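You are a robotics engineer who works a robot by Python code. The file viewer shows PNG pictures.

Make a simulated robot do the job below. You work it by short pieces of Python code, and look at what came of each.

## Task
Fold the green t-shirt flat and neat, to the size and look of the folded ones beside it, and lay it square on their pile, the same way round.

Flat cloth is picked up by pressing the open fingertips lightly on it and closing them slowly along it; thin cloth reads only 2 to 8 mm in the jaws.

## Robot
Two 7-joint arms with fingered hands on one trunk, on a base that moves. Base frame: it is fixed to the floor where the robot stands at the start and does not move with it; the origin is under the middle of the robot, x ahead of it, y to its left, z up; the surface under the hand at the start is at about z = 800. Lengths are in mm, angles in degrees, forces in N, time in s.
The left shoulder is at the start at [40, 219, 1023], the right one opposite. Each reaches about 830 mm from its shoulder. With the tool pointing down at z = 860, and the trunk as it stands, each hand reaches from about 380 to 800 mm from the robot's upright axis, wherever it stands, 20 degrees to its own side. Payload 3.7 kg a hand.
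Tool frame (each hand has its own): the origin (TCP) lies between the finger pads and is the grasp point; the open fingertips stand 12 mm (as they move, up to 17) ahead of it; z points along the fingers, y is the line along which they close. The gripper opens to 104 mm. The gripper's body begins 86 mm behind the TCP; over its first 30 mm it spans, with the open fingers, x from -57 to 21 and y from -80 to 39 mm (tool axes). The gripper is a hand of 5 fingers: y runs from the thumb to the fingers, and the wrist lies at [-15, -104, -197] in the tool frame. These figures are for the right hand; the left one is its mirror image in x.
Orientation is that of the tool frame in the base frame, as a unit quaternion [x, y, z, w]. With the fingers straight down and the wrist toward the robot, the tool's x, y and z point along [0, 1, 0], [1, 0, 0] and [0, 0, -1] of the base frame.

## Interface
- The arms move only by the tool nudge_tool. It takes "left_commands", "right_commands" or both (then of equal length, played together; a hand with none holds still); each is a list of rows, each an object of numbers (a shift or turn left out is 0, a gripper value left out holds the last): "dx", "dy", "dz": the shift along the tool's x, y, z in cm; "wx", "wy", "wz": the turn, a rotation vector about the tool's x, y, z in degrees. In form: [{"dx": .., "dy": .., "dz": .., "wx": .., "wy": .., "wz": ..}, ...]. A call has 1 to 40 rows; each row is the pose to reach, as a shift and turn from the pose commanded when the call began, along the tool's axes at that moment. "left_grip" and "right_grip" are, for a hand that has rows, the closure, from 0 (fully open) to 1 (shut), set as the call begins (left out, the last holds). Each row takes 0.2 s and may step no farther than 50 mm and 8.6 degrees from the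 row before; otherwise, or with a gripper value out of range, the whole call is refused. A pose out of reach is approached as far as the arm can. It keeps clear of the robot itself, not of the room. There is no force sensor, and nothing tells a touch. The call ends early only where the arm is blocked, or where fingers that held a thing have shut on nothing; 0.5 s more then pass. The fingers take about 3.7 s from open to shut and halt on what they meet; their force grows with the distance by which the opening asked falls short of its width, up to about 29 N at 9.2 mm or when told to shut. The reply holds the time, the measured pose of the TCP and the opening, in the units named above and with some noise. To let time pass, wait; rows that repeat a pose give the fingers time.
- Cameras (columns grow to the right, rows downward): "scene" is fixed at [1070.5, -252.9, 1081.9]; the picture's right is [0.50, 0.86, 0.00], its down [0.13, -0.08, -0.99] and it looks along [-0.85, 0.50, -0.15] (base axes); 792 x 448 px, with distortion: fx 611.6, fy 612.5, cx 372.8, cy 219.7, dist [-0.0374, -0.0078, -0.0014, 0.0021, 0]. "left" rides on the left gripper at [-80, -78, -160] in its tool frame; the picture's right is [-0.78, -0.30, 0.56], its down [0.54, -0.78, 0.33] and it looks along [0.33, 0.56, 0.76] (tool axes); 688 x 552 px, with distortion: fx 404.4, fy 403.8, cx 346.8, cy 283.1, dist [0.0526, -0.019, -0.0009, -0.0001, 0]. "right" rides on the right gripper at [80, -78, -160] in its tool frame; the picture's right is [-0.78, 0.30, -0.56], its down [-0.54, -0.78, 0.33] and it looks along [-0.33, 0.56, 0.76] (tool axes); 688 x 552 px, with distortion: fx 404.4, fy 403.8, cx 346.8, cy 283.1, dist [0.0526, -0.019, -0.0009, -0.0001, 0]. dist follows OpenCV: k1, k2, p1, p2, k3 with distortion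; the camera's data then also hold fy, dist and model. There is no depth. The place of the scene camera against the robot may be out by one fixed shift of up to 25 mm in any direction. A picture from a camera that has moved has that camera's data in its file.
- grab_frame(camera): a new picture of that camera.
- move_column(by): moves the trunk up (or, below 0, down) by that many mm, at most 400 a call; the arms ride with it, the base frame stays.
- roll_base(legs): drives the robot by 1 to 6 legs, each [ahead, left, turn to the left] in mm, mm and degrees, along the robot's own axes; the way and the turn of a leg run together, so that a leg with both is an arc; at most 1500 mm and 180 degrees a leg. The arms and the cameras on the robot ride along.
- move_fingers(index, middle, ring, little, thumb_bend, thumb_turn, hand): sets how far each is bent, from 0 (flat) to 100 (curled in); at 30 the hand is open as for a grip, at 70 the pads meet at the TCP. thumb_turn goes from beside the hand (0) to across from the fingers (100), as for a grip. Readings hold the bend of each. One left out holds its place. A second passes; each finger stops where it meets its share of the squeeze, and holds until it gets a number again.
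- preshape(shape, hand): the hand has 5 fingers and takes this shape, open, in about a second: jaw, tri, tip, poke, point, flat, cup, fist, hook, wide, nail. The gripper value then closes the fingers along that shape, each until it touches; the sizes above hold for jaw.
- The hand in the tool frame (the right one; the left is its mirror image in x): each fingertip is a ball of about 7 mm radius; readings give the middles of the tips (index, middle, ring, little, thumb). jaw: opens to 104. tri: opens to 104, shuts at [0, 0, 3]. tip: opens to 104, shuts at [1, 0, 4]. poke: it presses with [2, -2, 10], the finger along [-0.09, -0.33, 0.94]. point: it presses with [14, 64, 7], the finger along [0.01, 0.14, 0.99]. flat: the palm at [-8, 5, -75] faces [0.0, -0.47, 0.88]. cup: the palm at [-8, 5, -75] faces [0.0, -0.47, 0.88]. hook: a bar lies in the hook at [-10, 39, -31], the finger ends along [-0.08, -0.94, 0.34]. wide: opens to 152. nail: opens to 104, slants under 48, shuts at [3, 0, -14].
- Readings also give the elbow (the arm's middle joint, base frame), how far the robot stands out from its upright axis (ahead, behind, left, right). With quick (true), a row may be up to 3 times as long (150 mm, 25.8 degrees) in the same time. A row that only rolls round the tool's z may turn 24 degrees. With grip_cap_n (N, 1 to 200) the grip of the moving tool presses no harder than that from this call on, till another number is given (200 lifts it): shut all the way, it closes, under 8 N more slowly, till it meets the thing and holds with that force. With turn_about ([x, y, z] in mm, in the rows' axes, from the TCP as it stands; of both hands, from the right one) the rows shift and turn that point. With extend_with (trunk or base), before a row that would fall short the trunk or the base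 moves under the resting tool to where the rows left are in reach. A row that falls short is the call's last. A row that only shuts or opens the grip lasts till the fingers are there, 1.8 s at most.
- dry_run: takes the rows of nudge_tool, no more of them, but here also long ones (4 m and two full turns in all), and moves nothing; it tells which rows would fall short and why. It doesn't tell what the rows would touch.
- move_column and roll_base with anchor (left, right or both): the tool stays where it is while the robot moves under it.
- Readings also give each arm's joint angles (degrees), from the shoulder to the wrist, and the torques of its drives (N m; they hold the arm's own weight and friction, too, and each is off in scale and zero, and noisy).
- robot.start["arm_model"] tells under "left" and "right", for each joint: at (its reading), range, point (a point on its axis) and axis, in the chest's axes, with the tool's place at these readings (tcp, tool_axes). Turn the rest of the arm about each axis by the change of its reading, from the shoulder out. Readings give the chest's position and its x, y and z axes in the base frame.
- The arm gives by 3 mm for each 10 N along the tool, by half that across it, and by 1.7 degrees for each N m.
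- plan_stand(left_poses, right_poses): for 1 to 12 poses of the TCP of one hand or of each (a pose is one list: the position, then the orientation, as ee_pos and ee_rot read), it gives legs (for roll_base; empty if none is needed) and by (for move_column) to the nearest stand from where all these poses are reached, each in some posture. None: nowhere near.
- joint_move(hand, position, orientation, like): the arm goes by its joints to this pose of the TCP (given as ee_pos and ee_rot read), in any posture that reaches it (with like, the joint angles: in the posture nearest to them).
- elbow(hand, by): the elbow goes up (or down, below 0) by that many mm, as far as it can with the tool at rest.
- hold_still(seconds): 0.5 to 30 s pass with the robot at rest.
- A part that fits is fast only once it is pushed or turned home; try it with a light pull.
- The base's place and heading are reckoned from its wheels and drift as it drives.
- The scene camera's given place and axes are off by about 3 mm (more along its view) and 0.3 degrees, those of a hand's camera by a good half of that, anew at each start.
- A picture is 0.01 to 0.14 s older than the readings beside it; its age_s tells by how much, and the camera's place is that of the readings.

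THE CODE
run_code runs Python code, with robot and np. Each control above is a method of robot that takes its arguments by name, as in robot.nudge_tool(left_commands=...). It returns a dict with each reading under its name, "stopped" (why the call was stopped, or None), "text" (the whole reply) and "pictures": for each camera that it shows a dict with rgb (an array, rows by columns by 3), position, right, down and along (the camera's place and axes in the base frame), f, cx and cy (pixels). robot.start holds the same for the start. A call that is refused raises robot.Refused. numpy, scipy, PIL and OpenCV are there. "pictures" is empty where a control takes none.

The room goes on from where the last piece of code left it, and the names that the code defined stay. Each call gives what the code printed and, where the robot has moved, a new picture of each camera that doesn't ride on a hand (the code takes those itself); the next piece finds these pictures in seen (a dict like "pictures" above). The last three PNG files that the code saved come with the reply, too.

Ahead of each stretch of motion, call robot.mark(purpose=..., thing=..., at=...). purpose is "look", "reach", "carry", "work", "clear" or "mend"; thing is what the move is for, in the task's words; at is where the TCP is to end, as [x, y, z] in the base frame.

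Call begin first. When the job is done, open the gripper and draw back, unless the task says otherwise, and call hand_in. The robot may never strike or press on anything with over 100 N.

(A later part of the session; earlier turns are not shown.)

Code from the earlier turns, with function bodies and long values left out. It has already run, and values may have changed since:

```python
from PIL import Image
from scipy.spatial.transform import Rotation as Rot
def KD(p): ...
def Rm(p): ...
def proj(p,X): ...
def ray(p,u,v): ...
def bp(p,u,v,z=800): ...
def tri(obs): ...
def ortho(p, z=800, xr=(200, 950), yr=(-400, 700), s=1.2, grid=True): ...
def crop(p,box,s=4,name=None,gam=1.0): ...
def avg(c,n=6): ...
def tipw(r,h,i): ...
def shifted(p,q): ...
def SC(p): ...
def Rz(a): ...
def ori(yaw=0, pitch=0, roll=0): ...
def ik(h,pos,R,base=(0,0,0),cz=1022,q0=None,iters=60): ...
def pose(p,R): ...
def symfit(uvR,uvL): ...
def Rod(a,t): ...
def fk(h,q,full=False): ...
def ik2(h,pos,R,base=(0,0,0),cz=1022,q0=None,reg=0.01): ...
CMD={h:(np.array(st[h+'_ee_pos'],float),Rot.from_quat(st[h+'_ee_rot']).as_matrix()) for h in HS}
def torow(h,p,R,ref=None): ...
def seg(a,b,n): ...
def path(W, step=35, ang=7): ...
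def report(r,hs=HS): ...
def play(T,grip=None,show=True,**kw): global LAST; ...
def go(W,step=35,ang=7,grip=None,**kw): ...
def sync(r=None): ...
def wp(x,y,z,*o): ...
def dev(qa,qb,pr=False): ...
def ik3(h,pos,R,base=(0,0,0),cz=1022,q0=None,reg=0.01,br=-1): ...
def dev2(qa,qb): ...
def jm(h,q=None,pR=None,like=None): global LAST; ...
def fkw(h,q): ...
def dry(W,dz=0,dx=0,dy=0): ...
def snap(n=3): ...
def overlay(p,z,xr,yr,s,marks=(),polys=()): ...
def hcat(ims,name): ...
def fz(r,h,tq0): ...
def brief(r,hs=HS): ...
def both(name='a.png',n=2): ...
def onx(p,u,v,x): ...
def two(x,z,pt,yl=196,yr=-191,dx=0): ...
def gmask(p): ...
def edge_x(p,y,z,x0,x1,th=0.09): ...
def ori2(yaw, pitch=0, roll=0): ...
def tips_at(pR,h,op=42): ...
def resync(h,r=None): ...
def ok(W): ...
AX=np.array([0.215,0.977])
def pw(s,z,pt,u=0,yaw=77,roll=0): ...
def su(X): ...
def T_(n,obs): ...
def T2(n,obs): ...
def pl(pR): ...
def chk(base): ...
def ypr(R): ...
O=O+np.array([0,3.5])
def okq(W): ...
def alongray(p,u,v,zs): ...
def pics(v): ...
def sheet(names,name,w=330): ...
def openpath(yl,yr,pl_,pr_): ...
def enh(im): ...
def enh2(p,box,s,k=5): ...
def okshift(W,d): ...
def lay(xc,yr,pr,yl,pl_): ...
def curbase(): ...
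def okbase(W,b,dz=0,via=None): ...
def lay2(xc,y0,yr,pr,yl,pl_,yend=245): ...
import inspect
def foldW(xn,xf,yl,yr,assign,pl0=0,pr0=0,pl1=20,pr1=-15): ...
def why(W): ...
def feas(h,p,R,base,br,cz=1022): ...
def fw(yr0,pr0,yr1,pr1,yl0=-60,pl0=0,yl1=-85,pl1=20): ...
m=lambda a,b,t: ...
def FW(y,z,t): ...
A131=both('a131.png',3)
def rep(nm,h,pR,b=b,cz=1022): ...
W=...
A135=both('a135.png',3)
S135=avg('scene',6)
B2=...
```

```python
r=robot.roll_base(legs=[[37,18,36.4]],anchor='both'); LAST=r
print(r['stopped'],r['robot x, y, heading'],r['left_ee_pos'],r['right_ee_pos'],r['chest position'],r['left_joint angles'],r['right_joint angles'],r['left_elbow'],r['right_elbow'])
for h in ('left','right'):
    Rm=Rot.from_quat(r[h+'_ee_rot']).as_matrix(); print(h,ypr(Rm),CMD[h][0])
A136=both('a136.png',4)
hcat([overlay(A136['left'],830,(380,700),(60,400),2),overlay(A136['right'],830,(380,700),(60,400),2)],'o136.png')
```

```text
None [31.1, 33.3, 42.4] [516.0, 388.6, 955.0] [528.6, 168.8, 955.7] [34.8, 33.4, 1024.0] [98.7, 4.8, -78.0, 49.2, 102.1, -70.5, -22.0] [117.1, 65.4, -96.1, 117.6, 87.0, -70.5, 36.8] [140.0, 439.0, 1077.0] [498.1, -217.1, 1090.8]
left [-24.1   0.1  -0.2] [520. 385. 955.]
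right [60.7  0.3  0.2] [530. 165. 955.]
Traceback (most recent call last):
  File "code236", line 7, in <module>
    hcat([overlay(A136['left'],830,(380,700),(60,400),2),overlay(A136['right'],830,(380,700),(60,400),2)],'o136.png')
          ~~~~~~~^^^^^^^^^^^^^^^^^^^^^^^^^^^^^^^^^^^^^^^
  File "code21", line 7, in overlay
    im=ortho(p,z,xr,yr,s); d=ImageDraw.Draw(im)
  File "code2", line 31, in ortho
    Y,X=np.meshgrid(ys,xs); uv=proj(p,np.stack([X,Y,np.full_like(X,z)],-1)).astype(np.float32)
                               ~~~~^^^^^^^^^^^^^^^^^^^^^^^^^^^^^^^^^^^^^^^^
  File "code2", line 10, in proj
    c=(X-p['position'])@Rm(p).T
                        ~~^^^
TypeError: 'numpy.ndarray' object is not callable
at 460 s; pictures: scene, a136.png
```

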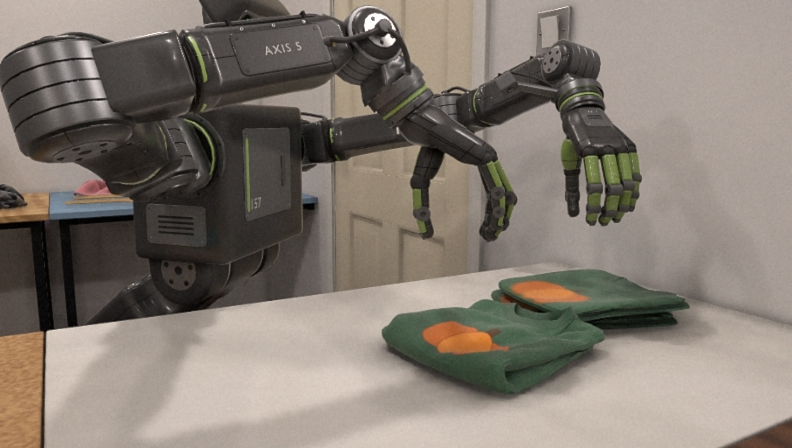

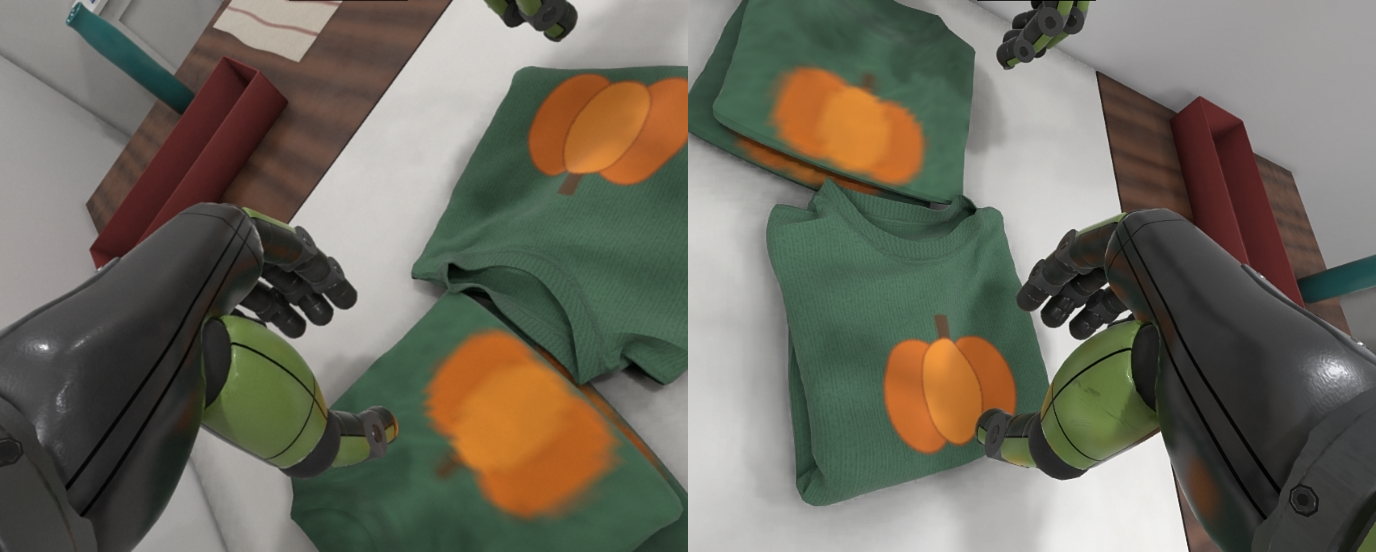

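```python
def Rm(p): return np.array([p['right'],p['down'],p['along']],float)
print(proj(A135['right'],bp(A135['right'],300,200,830)))
for h in ('left','right'):
    CMD[h]=(np.array(LAST[h+'_ee_pos'])-np.array([-0.2,0,0.2]),Rot.from_quat(LAST[h+'_ee_rot']).as_matrix())
L,R=A136['left'],A136['right']
for n,a,b_ in [('far shoulder',(413,272),(1000-688,209)),('near collar tip',(585,384),(827-688,180)),('near shoulder',(668,382),(772-688,206)),('stem',(567,193),(941-688,316)),('pile stem',(443,470),(870-688,74)),('pile far front corner',(452,293),(963-688,195)),('pile near front',(682,503),(714-688,115)),('pile far shoulder',(292,477),(975-688,50))]:
    X,e=tri([(L,*a),(R,*b_)]); print(n,X.round(0),su(X),e)
hcat([overlay(L,830,(360,700),(60,600),1.35),overlay(R,830,(360,700),(60,600),1.35)],'o136.png')
```

```text
[299.96658123 200.01005816]
far shoulder [602. 333. 831.] [ 25. 133. 831.] [array([0.1, 0.1]), array([ 0., -0.])]
near collar tip [459. 330. 823.] [ -8.  -7. 823.] [array([-0.1, -0.1]), array([-0.2, -0. ])]
near shoulder [428. 303. 818.] [-41. -31. 818.] [array([2.4, 1.3]), array([2.1, 0.2])]
stem [539. 226. 829.] [-92.  94. 829.] [array([0.3, 0.2]), array([ 0.3, -0. ])]
pile stem [486. 427. 841.] [ 93.  -1. 841.] [array([0.9, 0.8]), array([0.9, 0.1])]
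pile far front corner [557. 330. 843.] [ 13.  90. 843.] [array([-1.6, -1.1]), array([-1.7,  0.1])]
pile near front [394. 353. 835.] [  0. -75. 835.] [array([2.9, 2. ]), array([2.4, 0.6])]
pile far shoulder [595. 540. 815.] [226.  81. 815.] [array([-6. , -5.8]), array([-6.5, -0.1])]
at 460 s; pictures: o136.png
```

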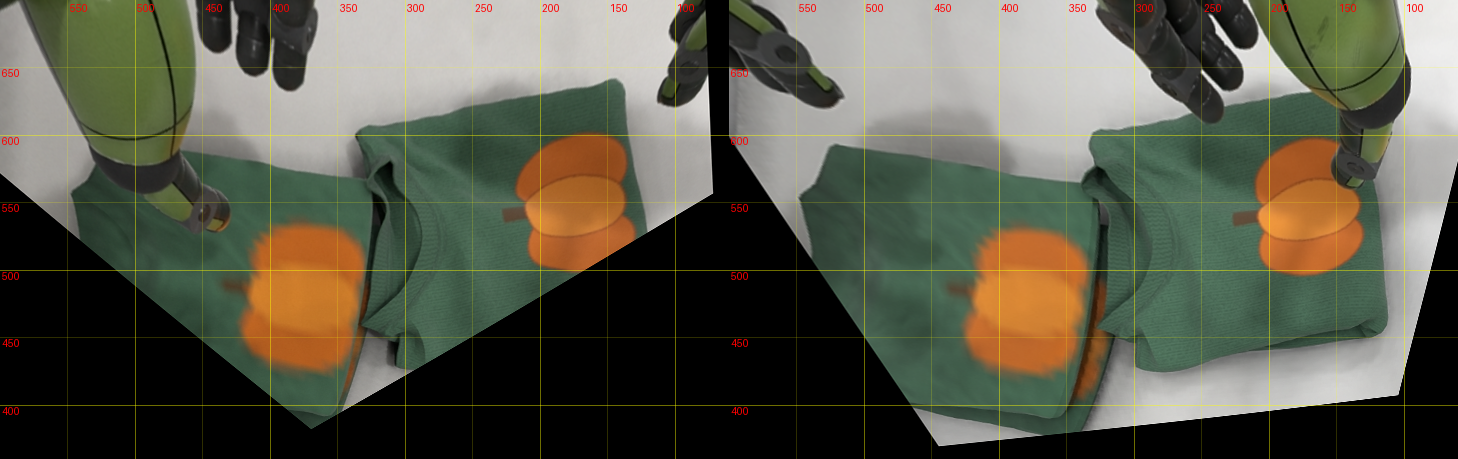

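```python
S136=avg('scene',8)
S0=robot.start['pictures']['scene']
a=crop(S0,(480,255,700,345),6,None,0.7); b_=crop(S136,(480,255,700,345),6,None,0.7)
im=Image.new('RGB',(a.width,a.height*2)); im.paste(a,(0,0)); im.paste(b_,(0,a.height)); im.save('pile_cmp.png')
def outline(sr=(0,215),ur=(-85,85),O_=O,AX_=AX):
    N=np.array([AX_[1],-AX_[0]]); return [tuple(O_+s*AX_+u*N) for s,u in [(sr[0],ur[0]),(sr[0],ur[1]),(sr[1],ur[1]),(sr[1],ur[0]),(sr[0],ur[0])]]
hcat([overlay(A136['right'],833,(350,640),(300,600),2.3,polys=[outline()]),overlay(A131['right'],833,(350,640),(300,600),2.3,polys=[outline()])],'o136b.png')
```

```text
at 460 s; pictures: pile_cmp.png, o136b.png
```

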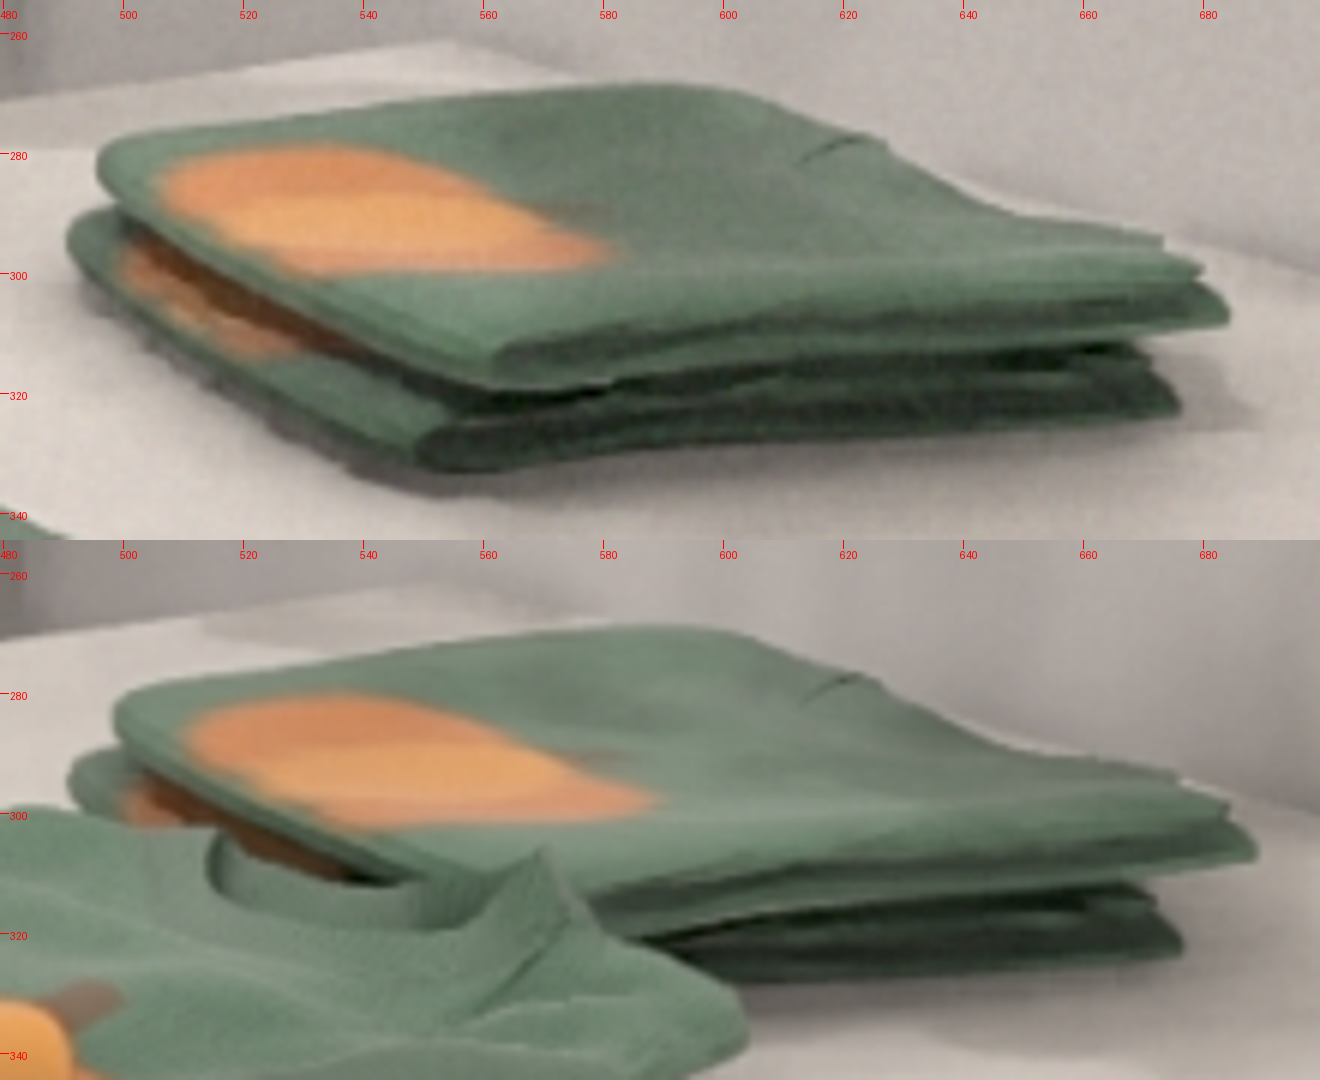

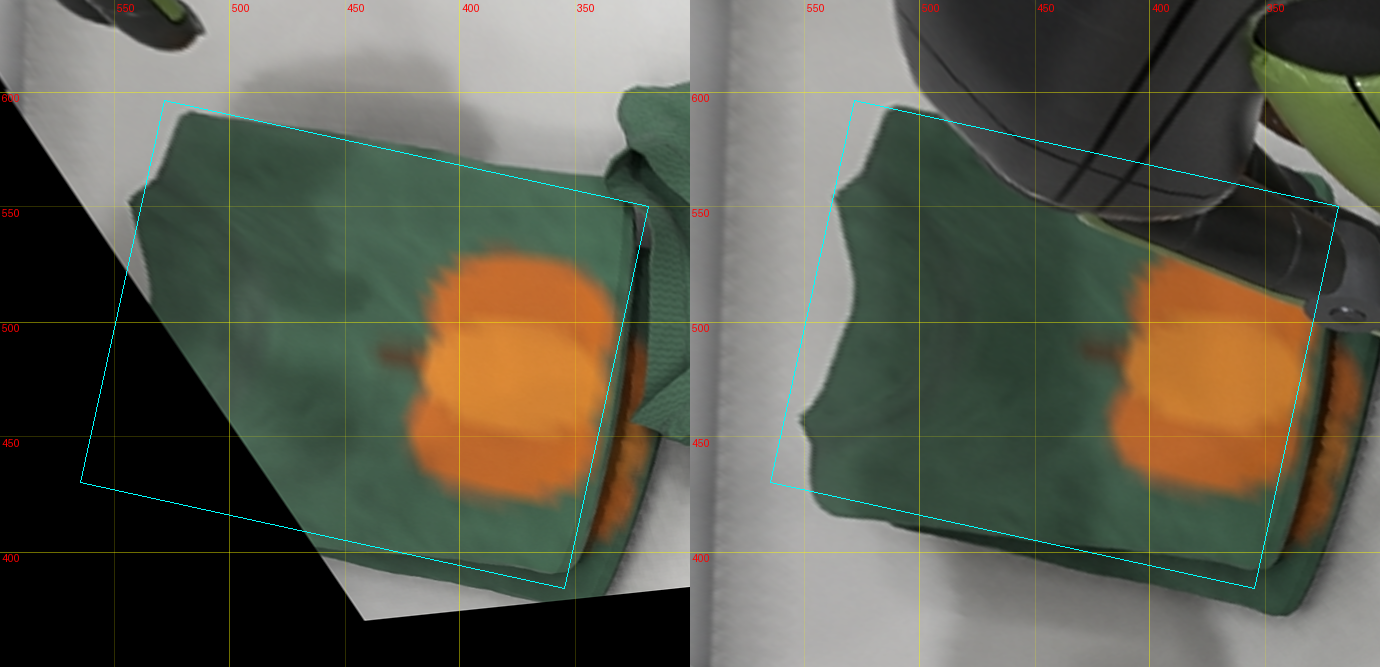

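```python
O=np.array([473.,338.]); AX=np.array([np.cos(np.radians(80.5)),np.sin(np.radians(80.5))])
W={'left':[wp(450,320,940,0,6),wp(433,263,895,10,14),wp(433,262,868,10,16)],'right':[wp(585,215,945,45,-5),wp(604,292,900,27,-14),wp(604,299,870,25,-16)]}
print(why({'left':W['left']+[wp(433,262,822,10,16),wp(448,265,820,10,27)],'right':W['right']+[wp(604,299,824,25,-16),wp(590,293,822,25,-22)]}))
robot.mark(purpose='reach',thing='green t-shirt: both sides of the folded shirt',at=[433,262,822])
r=go(W,step=[30,25,15],ang=7,grip=0.5,show=False); brief(r)
A137=both('a137.png',3)
S137=avg('scene',6); crop(S137,(340,240,700,420),3.6,'s137.png',0.7)
tl=tips_at(wp(433,262,822,10,16),'left',52); tr=tips_at(wp(604,299,824,25,-16),'right',52)
hcat([overlay(A137['left'],820,(380,520),(190,350),4,marks=[t[:2] for t in tl[[0,1,2,4]]]),overlay(A137['right'],820,(530,670),(220,380),4,marks=[t[:2] for t in tr[[0,1,2,4]]])],'o137.png')
```

```text
OK
left cmd z 868.0 pos [432.5, 264.3, 868.0] open 50.6 tq [16.35, 0.91, 10.74, -0.8, -0.91, 0.17, -0.01] F [-1.8  0.2 -2.9] tipz [4.4, 4.0, 1.4, -12.2, 3.2]
right cmd z 870.0 pos [603.1, 300.5, 869.7] open 49.4 tq [17.4, -0.47, 6.09, -1.44, -0.56, 0.02, 0.08] F [ 6.3  3.3 -4.4] tipz [4.3, 3.8, -0.3, -12.0, 3.5]
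at 463 s; pictures: scene, a137.png, s137.png, o137.png
```

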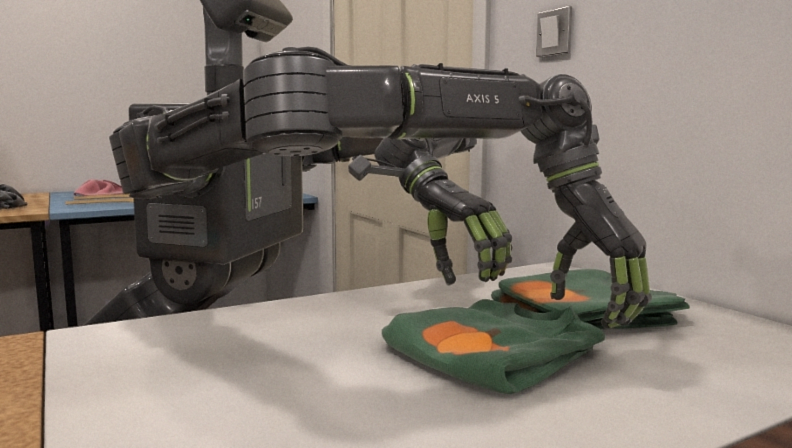

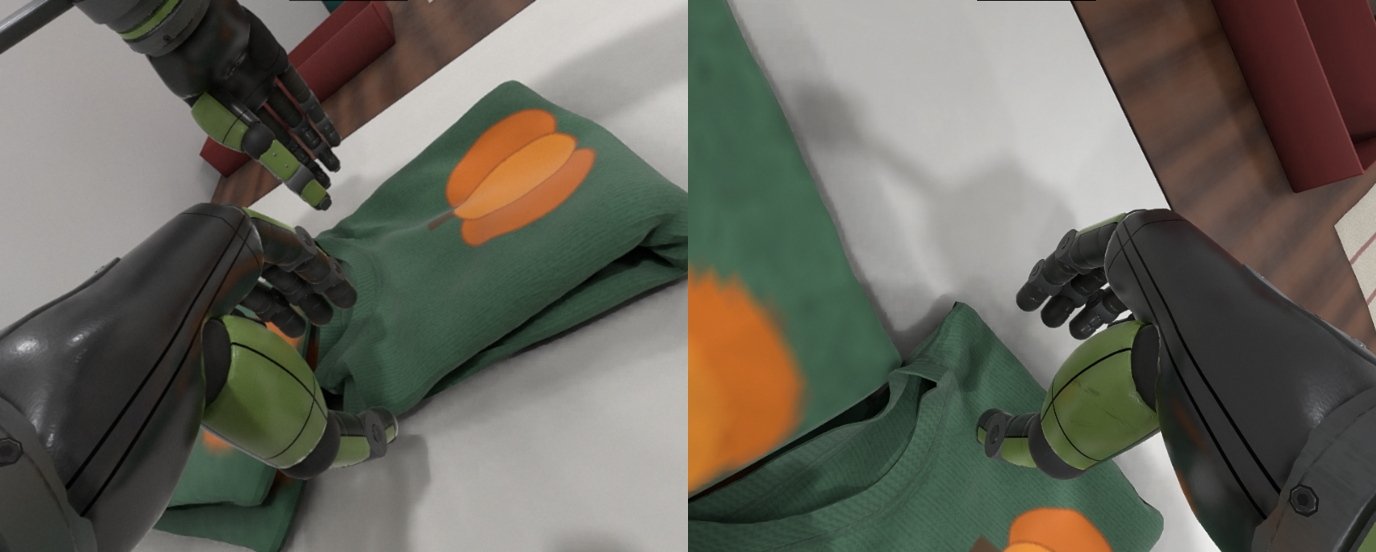

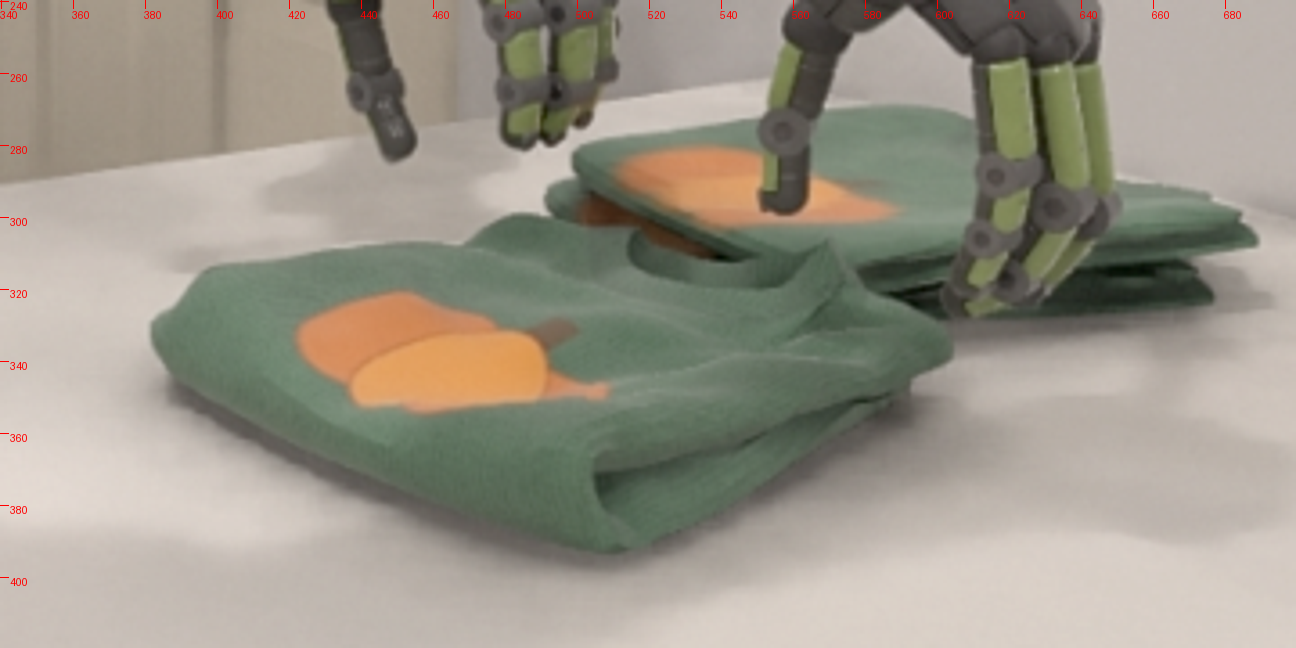

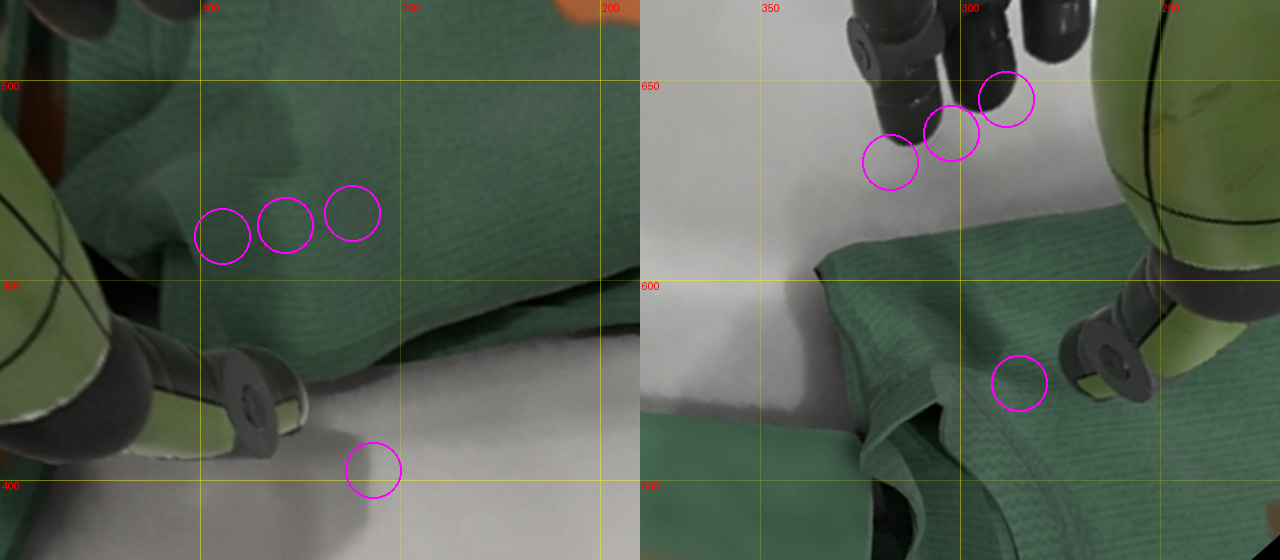

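```python
W={'left':[wp(436,260,835,10,16),wp(436,260,823,10,16)],'right':[wp(603,297,838,25,-16),wp(603,297,825,25,-16)]}
r=go(W,step=[12,6],show=False); brief(r)
A138=both('a138.png',3)
S138=avg('scene',6); crop(S138,(380,240,700,420),4,'s138.png',0.7)
```

```text
left cmd z 823.0 pos [435.5, 262.8, 822.9] open 50.6 tq [16.64, 1.3, 10.8, 0.08, -0.87, 0.19, -0.04] F [-4.9  3.1 -0.6] tipz [4.4, 4.0, 1.4, -12.2, 3.2]
right cmd z 825.0 pos [601.8, 298.8, 824.9] open 49.4 tq [17.3, 0.36, 5.93, -1.2, -0.49, 0.0, 0.05] F [ 5.   2.2 -4.6] tipz [4.3, 3.8, -0.3, -12.0, 3.5]
at 465 s; pictures: scene, a138.png, s138.png
```

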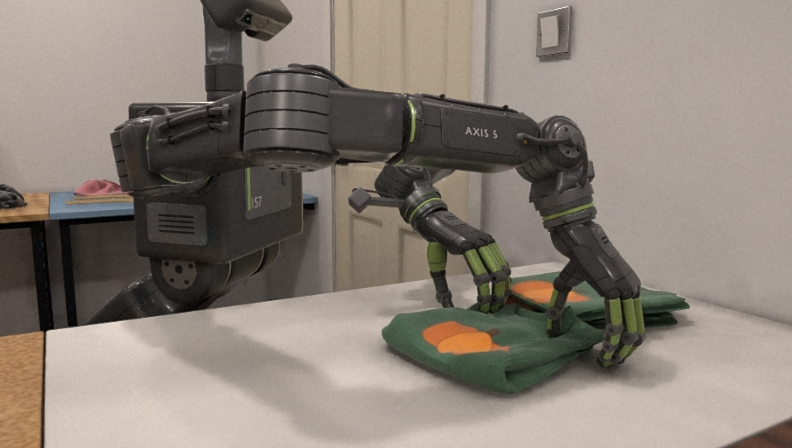

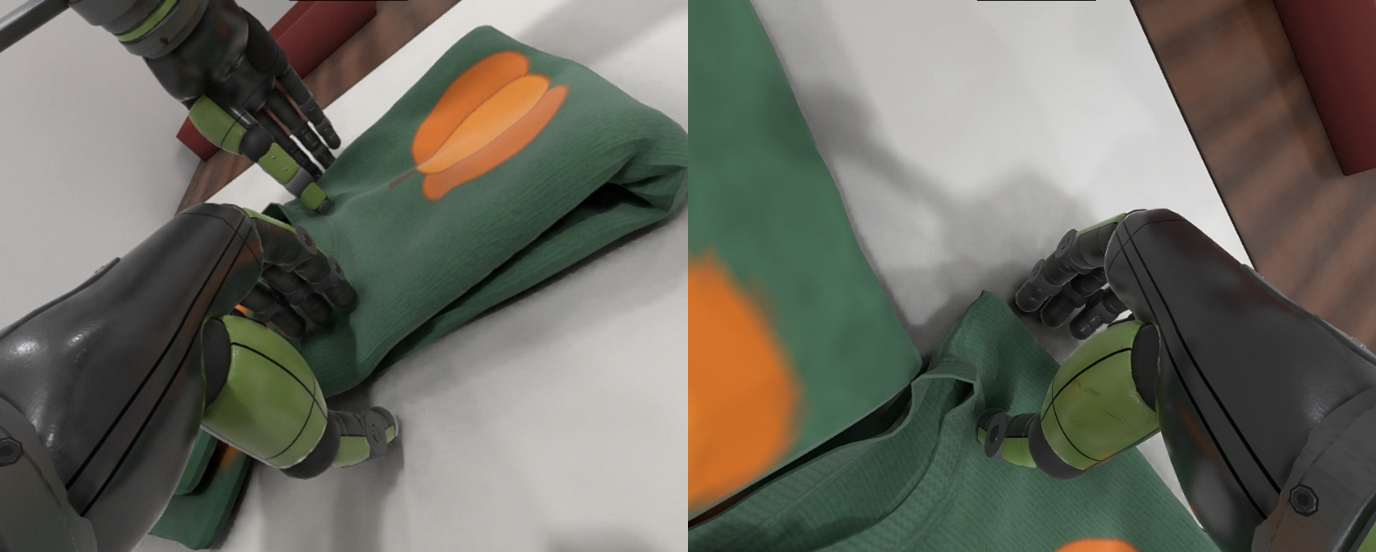

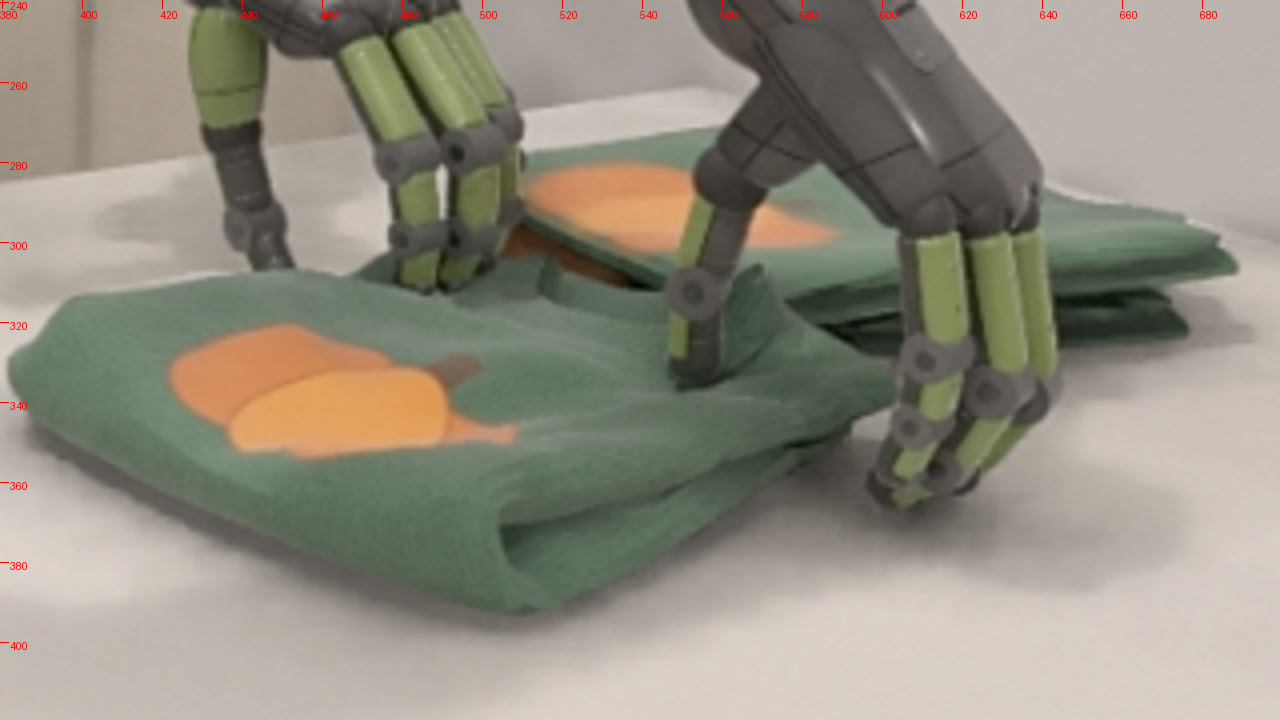

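```python
ts=[0,0.12,0.3,0.48,0.66,0.84,1,1,1,1]
T={'left':[wp(m(436,449,t),m(260,262,t),m(821,818.5,t),10,m(16,26,t)) for t in ts],
   'right':[wp(m(603,591,t),m(297,291.5,t),m(822.5,819.5,t),25,m(-16,-21,t)) for t in ts]}
r=play(T,grip=1.0,show=False); brief(r)
A139=both('a139.png',3)
robot.mark(purpose='carry',thing='green t-shirt onto the pile',at=[425,510,865])
W={'left':[wp(449,260,852,10,22)],'right':[wp(591,290,853,25,-15)]}
r=go(W,step=11,show=False); brief(r)
A140=both('a140.png',3)
S140=avg('scene',6); crop(S140,(380,240,700,420),4,'s140.png',0.7)
```

```text
left cmd z 818.5 pos [448.6, 264.4, 819.0] open 0.0 tq [15.54, 0.58, 9.25, 0.46, -0.68, 0.08, -0.05] F [-6.6  3.7 -2.8] tipz [3.6, 6.3, 1.0, -11.7, 3.6]
right cmd z 819.5 pos [589.4, 293.5, 819.3] open 0.0 tq [17.07, 0.15, 5.72, -1.1, -0.33, -0.13, 0.03] F [ 4.1  2.5 -4.9] tipz [4.7, 5.3, 0.6, -11.8, 4.0]
left cmd z 852.0 pos [448.1, 262.1, 851.9] open 0.0 tq [16.74, 1.38, 10.76, -0.05, -0.94, 0.11, -0.09] F [-4.8  3.7 -0.6] tipz [4.2, 5.0, 1.0, -11.7, 3.6]
right cmd z 853.0 pos [589.1, 291.4, 853.1] open 0.0 tq [17.3, 0.31, 6.45, -1.91, -0.53, -0.05, -0.03] F [ 6.5  2.5 -4.3] tipz [5.7, 4.3, 0.6, -11.8, 4.1]
at 470 s; pictures: scene, a139.png, a140.png, s140.png
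```

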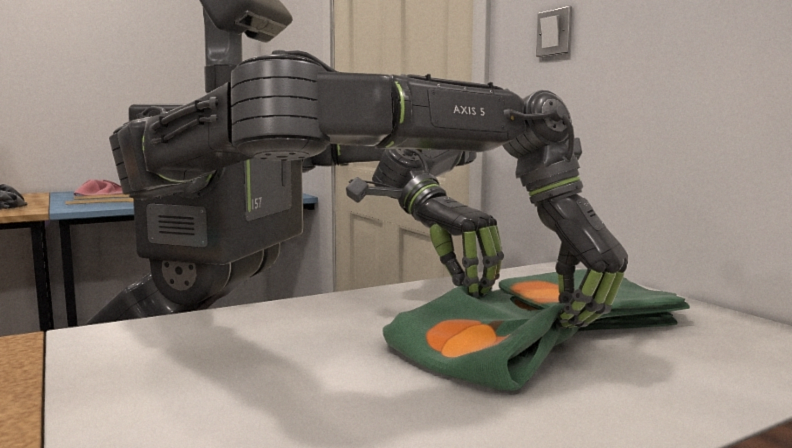

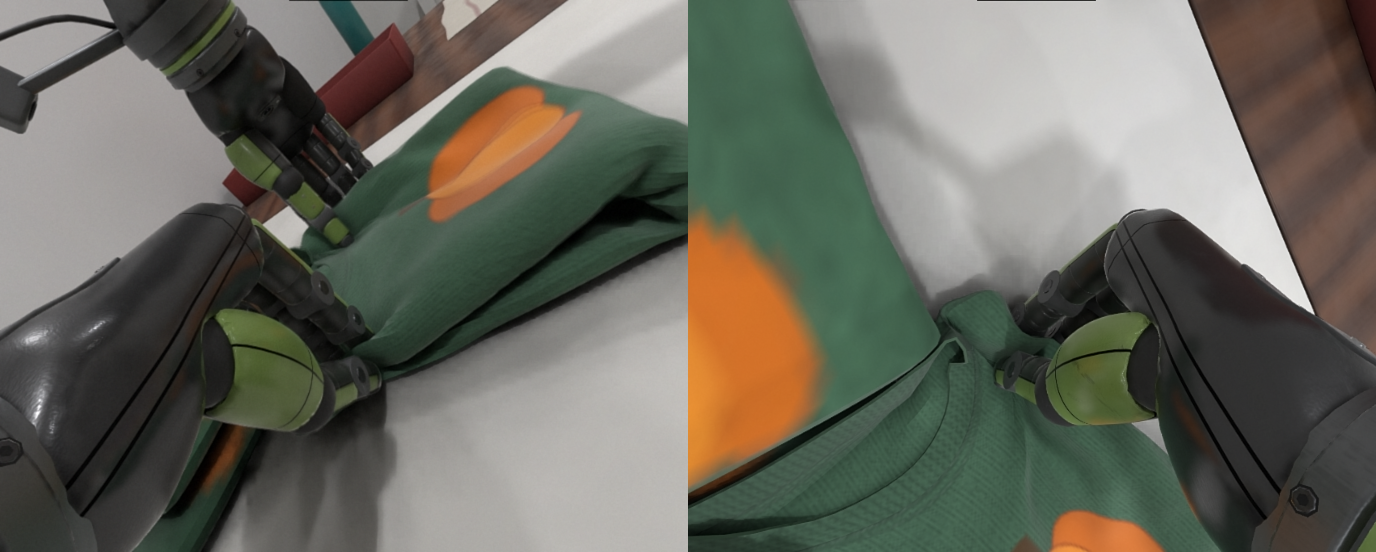

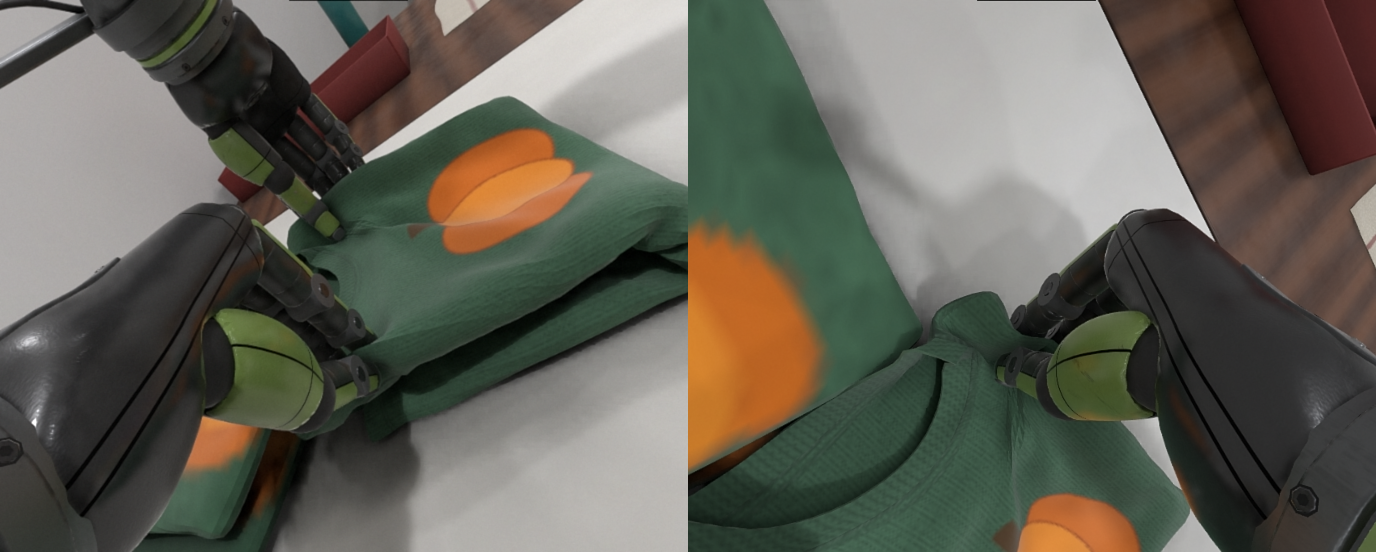

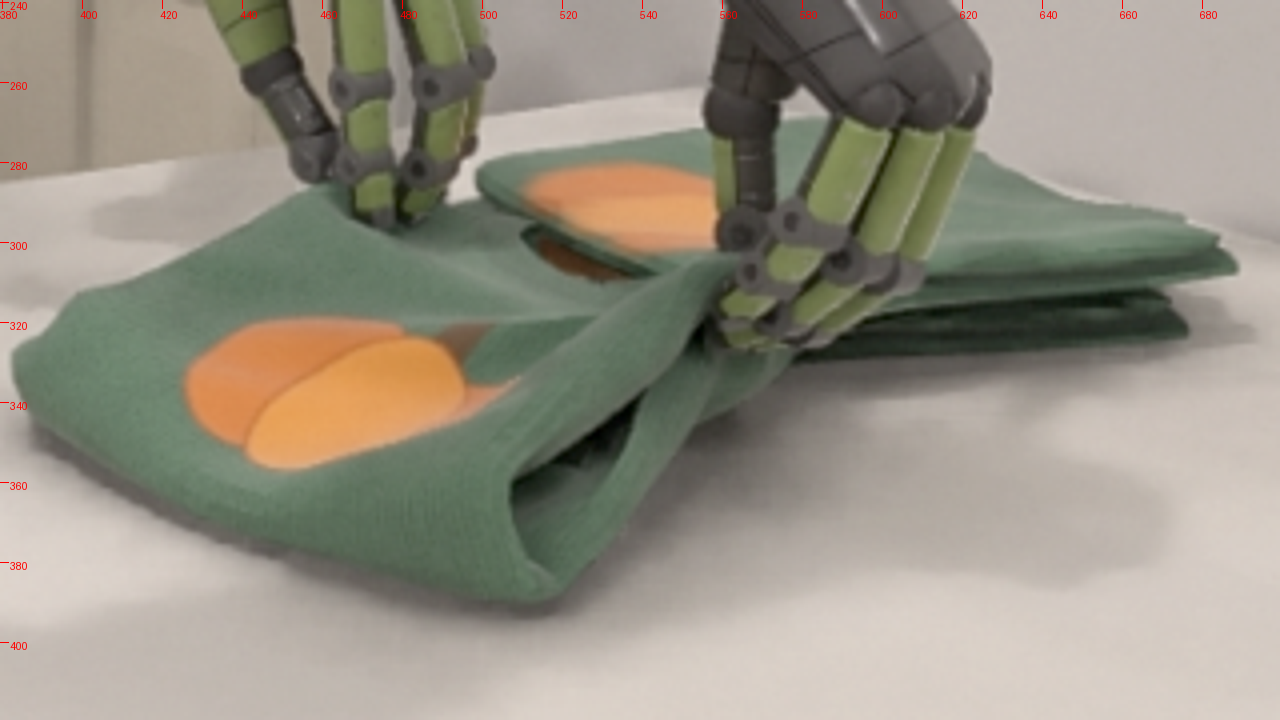

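```python
L=avg('left',6)
print([bp(L,*uv,805).round(0).tolist() for uv in [(378,441),(366,415),(450,410),(560,362),(686,300)]])
print(LAST['left_fingertips'],LAST['right_fingertips'])
hcat([crop(L,(270,300,520,480),3.2,None,0.55),crop(A139['left'],(300,300,480,440),3.2,None,0.55)],'c140.png')
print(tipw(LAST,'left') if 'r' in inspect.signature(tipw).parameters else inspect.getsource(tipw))
```

```text
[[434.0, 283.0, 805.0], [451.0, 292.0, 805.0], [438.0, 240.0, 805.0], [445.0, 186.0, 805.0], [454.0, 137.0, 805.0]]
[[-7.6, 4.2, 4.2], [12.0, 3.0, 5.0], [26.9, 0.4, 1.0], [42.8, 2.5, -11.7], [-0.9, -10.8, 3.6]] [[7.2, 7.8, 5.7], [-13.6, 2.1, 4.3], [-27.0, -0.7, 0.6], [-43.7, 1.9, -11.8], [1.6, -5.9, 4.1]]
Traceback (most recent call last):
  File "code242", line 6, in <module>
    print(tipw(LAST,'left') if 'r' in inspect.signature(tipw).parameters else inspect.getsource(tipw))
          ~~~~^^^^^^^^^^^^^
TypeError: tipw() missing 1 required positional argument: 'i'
at 470 s; pictures: c140.png
```

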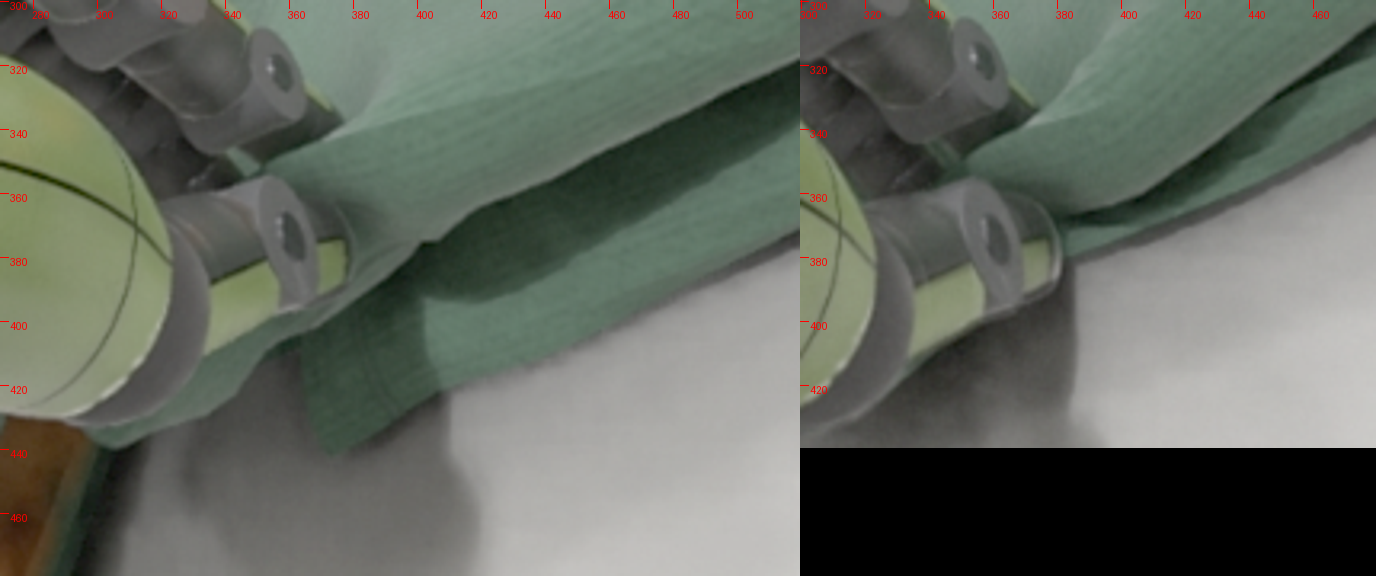

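```python
robot.mark(purpose='mend',thing='green t-shirt: near side, all layers',at=[463,260,816])
W={'left':[wp(455,259,829,10,22)],'right':[wp(591,291,832,25,-17)]}
r=go(W,step=10,show=False)
T={'left':[wp(m(455,446,t),m(259,256,t),m(829,836,min(1,2*t)),10,m(22,16,t)) for t in np.linspace(0.12,1,8)]+[wp(446,256,828,10,16),wp(446,256,820,10,16)]}
r=play(T,grip=0.48,show=False); brief(r,['left'])
L141=avg('left',4); S141=avg('scene',4)
hcat([crop(L141,(260,240,560,500),2.6,None,0.55),crop(S141,(400,250,560,370),4,None,0.7)],'c141.png')
print([bp(L141,*uv,805).round(0).tolist() for uv in [(400,370)]], tips_at(CMD['left'],'left',54))
```

```text
left cmd z 820.0 pos [445.5, 257.6, 822.1] open 53.2 tq [14.66, 1.26, 8.62, -0.23, -0.49, 0.2, -0.09] F [-3.5  2.1 -6.2] tipz [4.0, 3.9, -0.1, -12.6, 3.4]
[[443.0, 244.0, 805.0]] [[480.6 256.  825.6]
 [477.6 272.7 825.6]
 [474.8 288.5 829.4]
 [470.6 304.  841.8]
 [414.3 250.4 807.7]]
at 473 s; pictures: scene, c141.png
```

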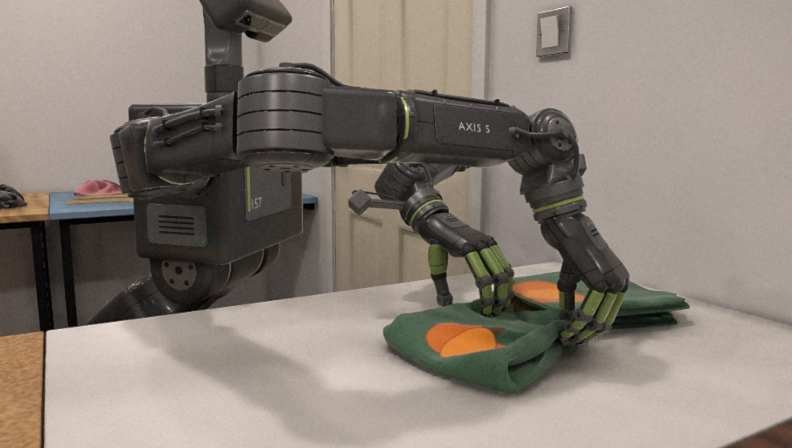

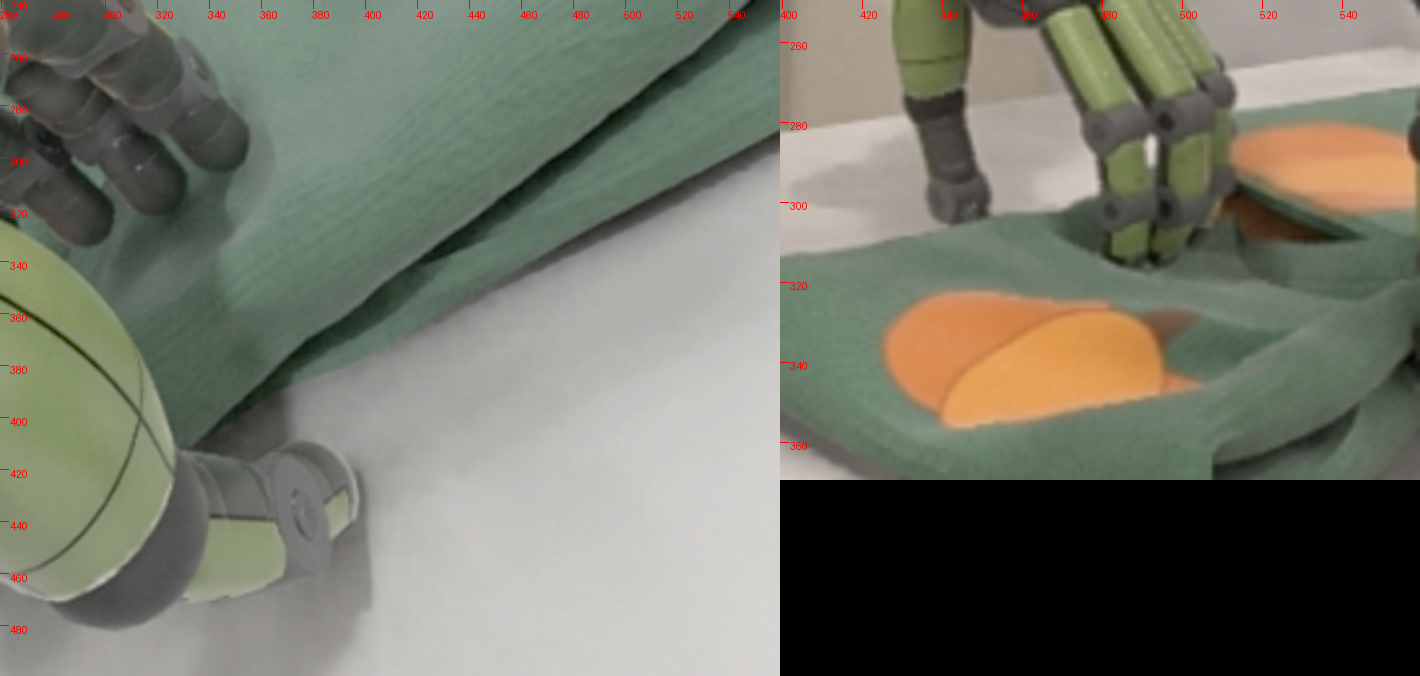

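```python
r=play({'left':[wp(446,256,817.5,10,11),wp(446,256,815,10,8)]},show=False); brief(r,['left'])
ts=[0,0.1,0.26,0.42,0.58,0.74,0.9,1,1,1,1]
T={'left':[wp(m(446,465,t),m(256,259,t),814.5,10,m(8,21,t*t)) for t in ts]}
r=play(T,grip=1.0,show=False); brief(r,['left']); print(r['left_fingertips'])
L142=avg('left',3)
W={'left':[wp(461,258,855,10,20)],'right':[wp(593,290,856,25,-15)]}
r=go(W,step=11,show=False); brief(r)
L143=avg('left',3); S143=avg('scene',6)
hcat([crop(L142,(260,240,560,500),2.3,None,0.55),crop(L143,(260,240,560,500),2.3,None,0.55)],'c143.png')
crop(S143,(380,240,700,420),4,'s143.png',0.7)
```

```text
left cmd z 815.0 pos [446.3, 258.2, 817.7] open 53.2 tq [14.27, 0.81, 7.67, 0.4, -0.37, 0.13, -0.04] F [-4.3  2.  -7.9] tipz [4.0, 3.9, -0.1, -12.6, 3.3]
left cmd z 814.5 pos [464.9, 260.8, 815.5] open 6.0 tq [16.5, 1.12, 10.14, -0.06, -0.82, 0.15, -0.04] F [-5.   3.4 -1.4] tipz [5.0, 2.5, 0.2, -12.1, 1.3]
[[-0.4, 15.8, 5.0], [11.2, 18.1, 2.5], [27.1, 10.9, 0.2], [42.0, 13.6, -12.1], [4.6, 2.1, 1.3]]
left cmd z 855.0 pos [460.4, 259.9, 854.7] open 6.0 tq [17.22, 0.94, 11.16, -0.52, -0.85, 0.11, -0.06] F [-3.4  1.9 -0.6] tipz [5.0, 2.5, 0.2, -12.1, 1.3]
right cmd z 856.0 pos [591.8, 291.1, 855.8] open 0.0 tq [17.54, 0.25, 6.41, -2.36, -0.48, 0.0, -0.02] F [ 7.6  2.4 -4.3] tipz [5.7, 4.3, 0.6, -11.8, 4.1]
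at 481 s; pictures: scene, c143.png, s143.png
```

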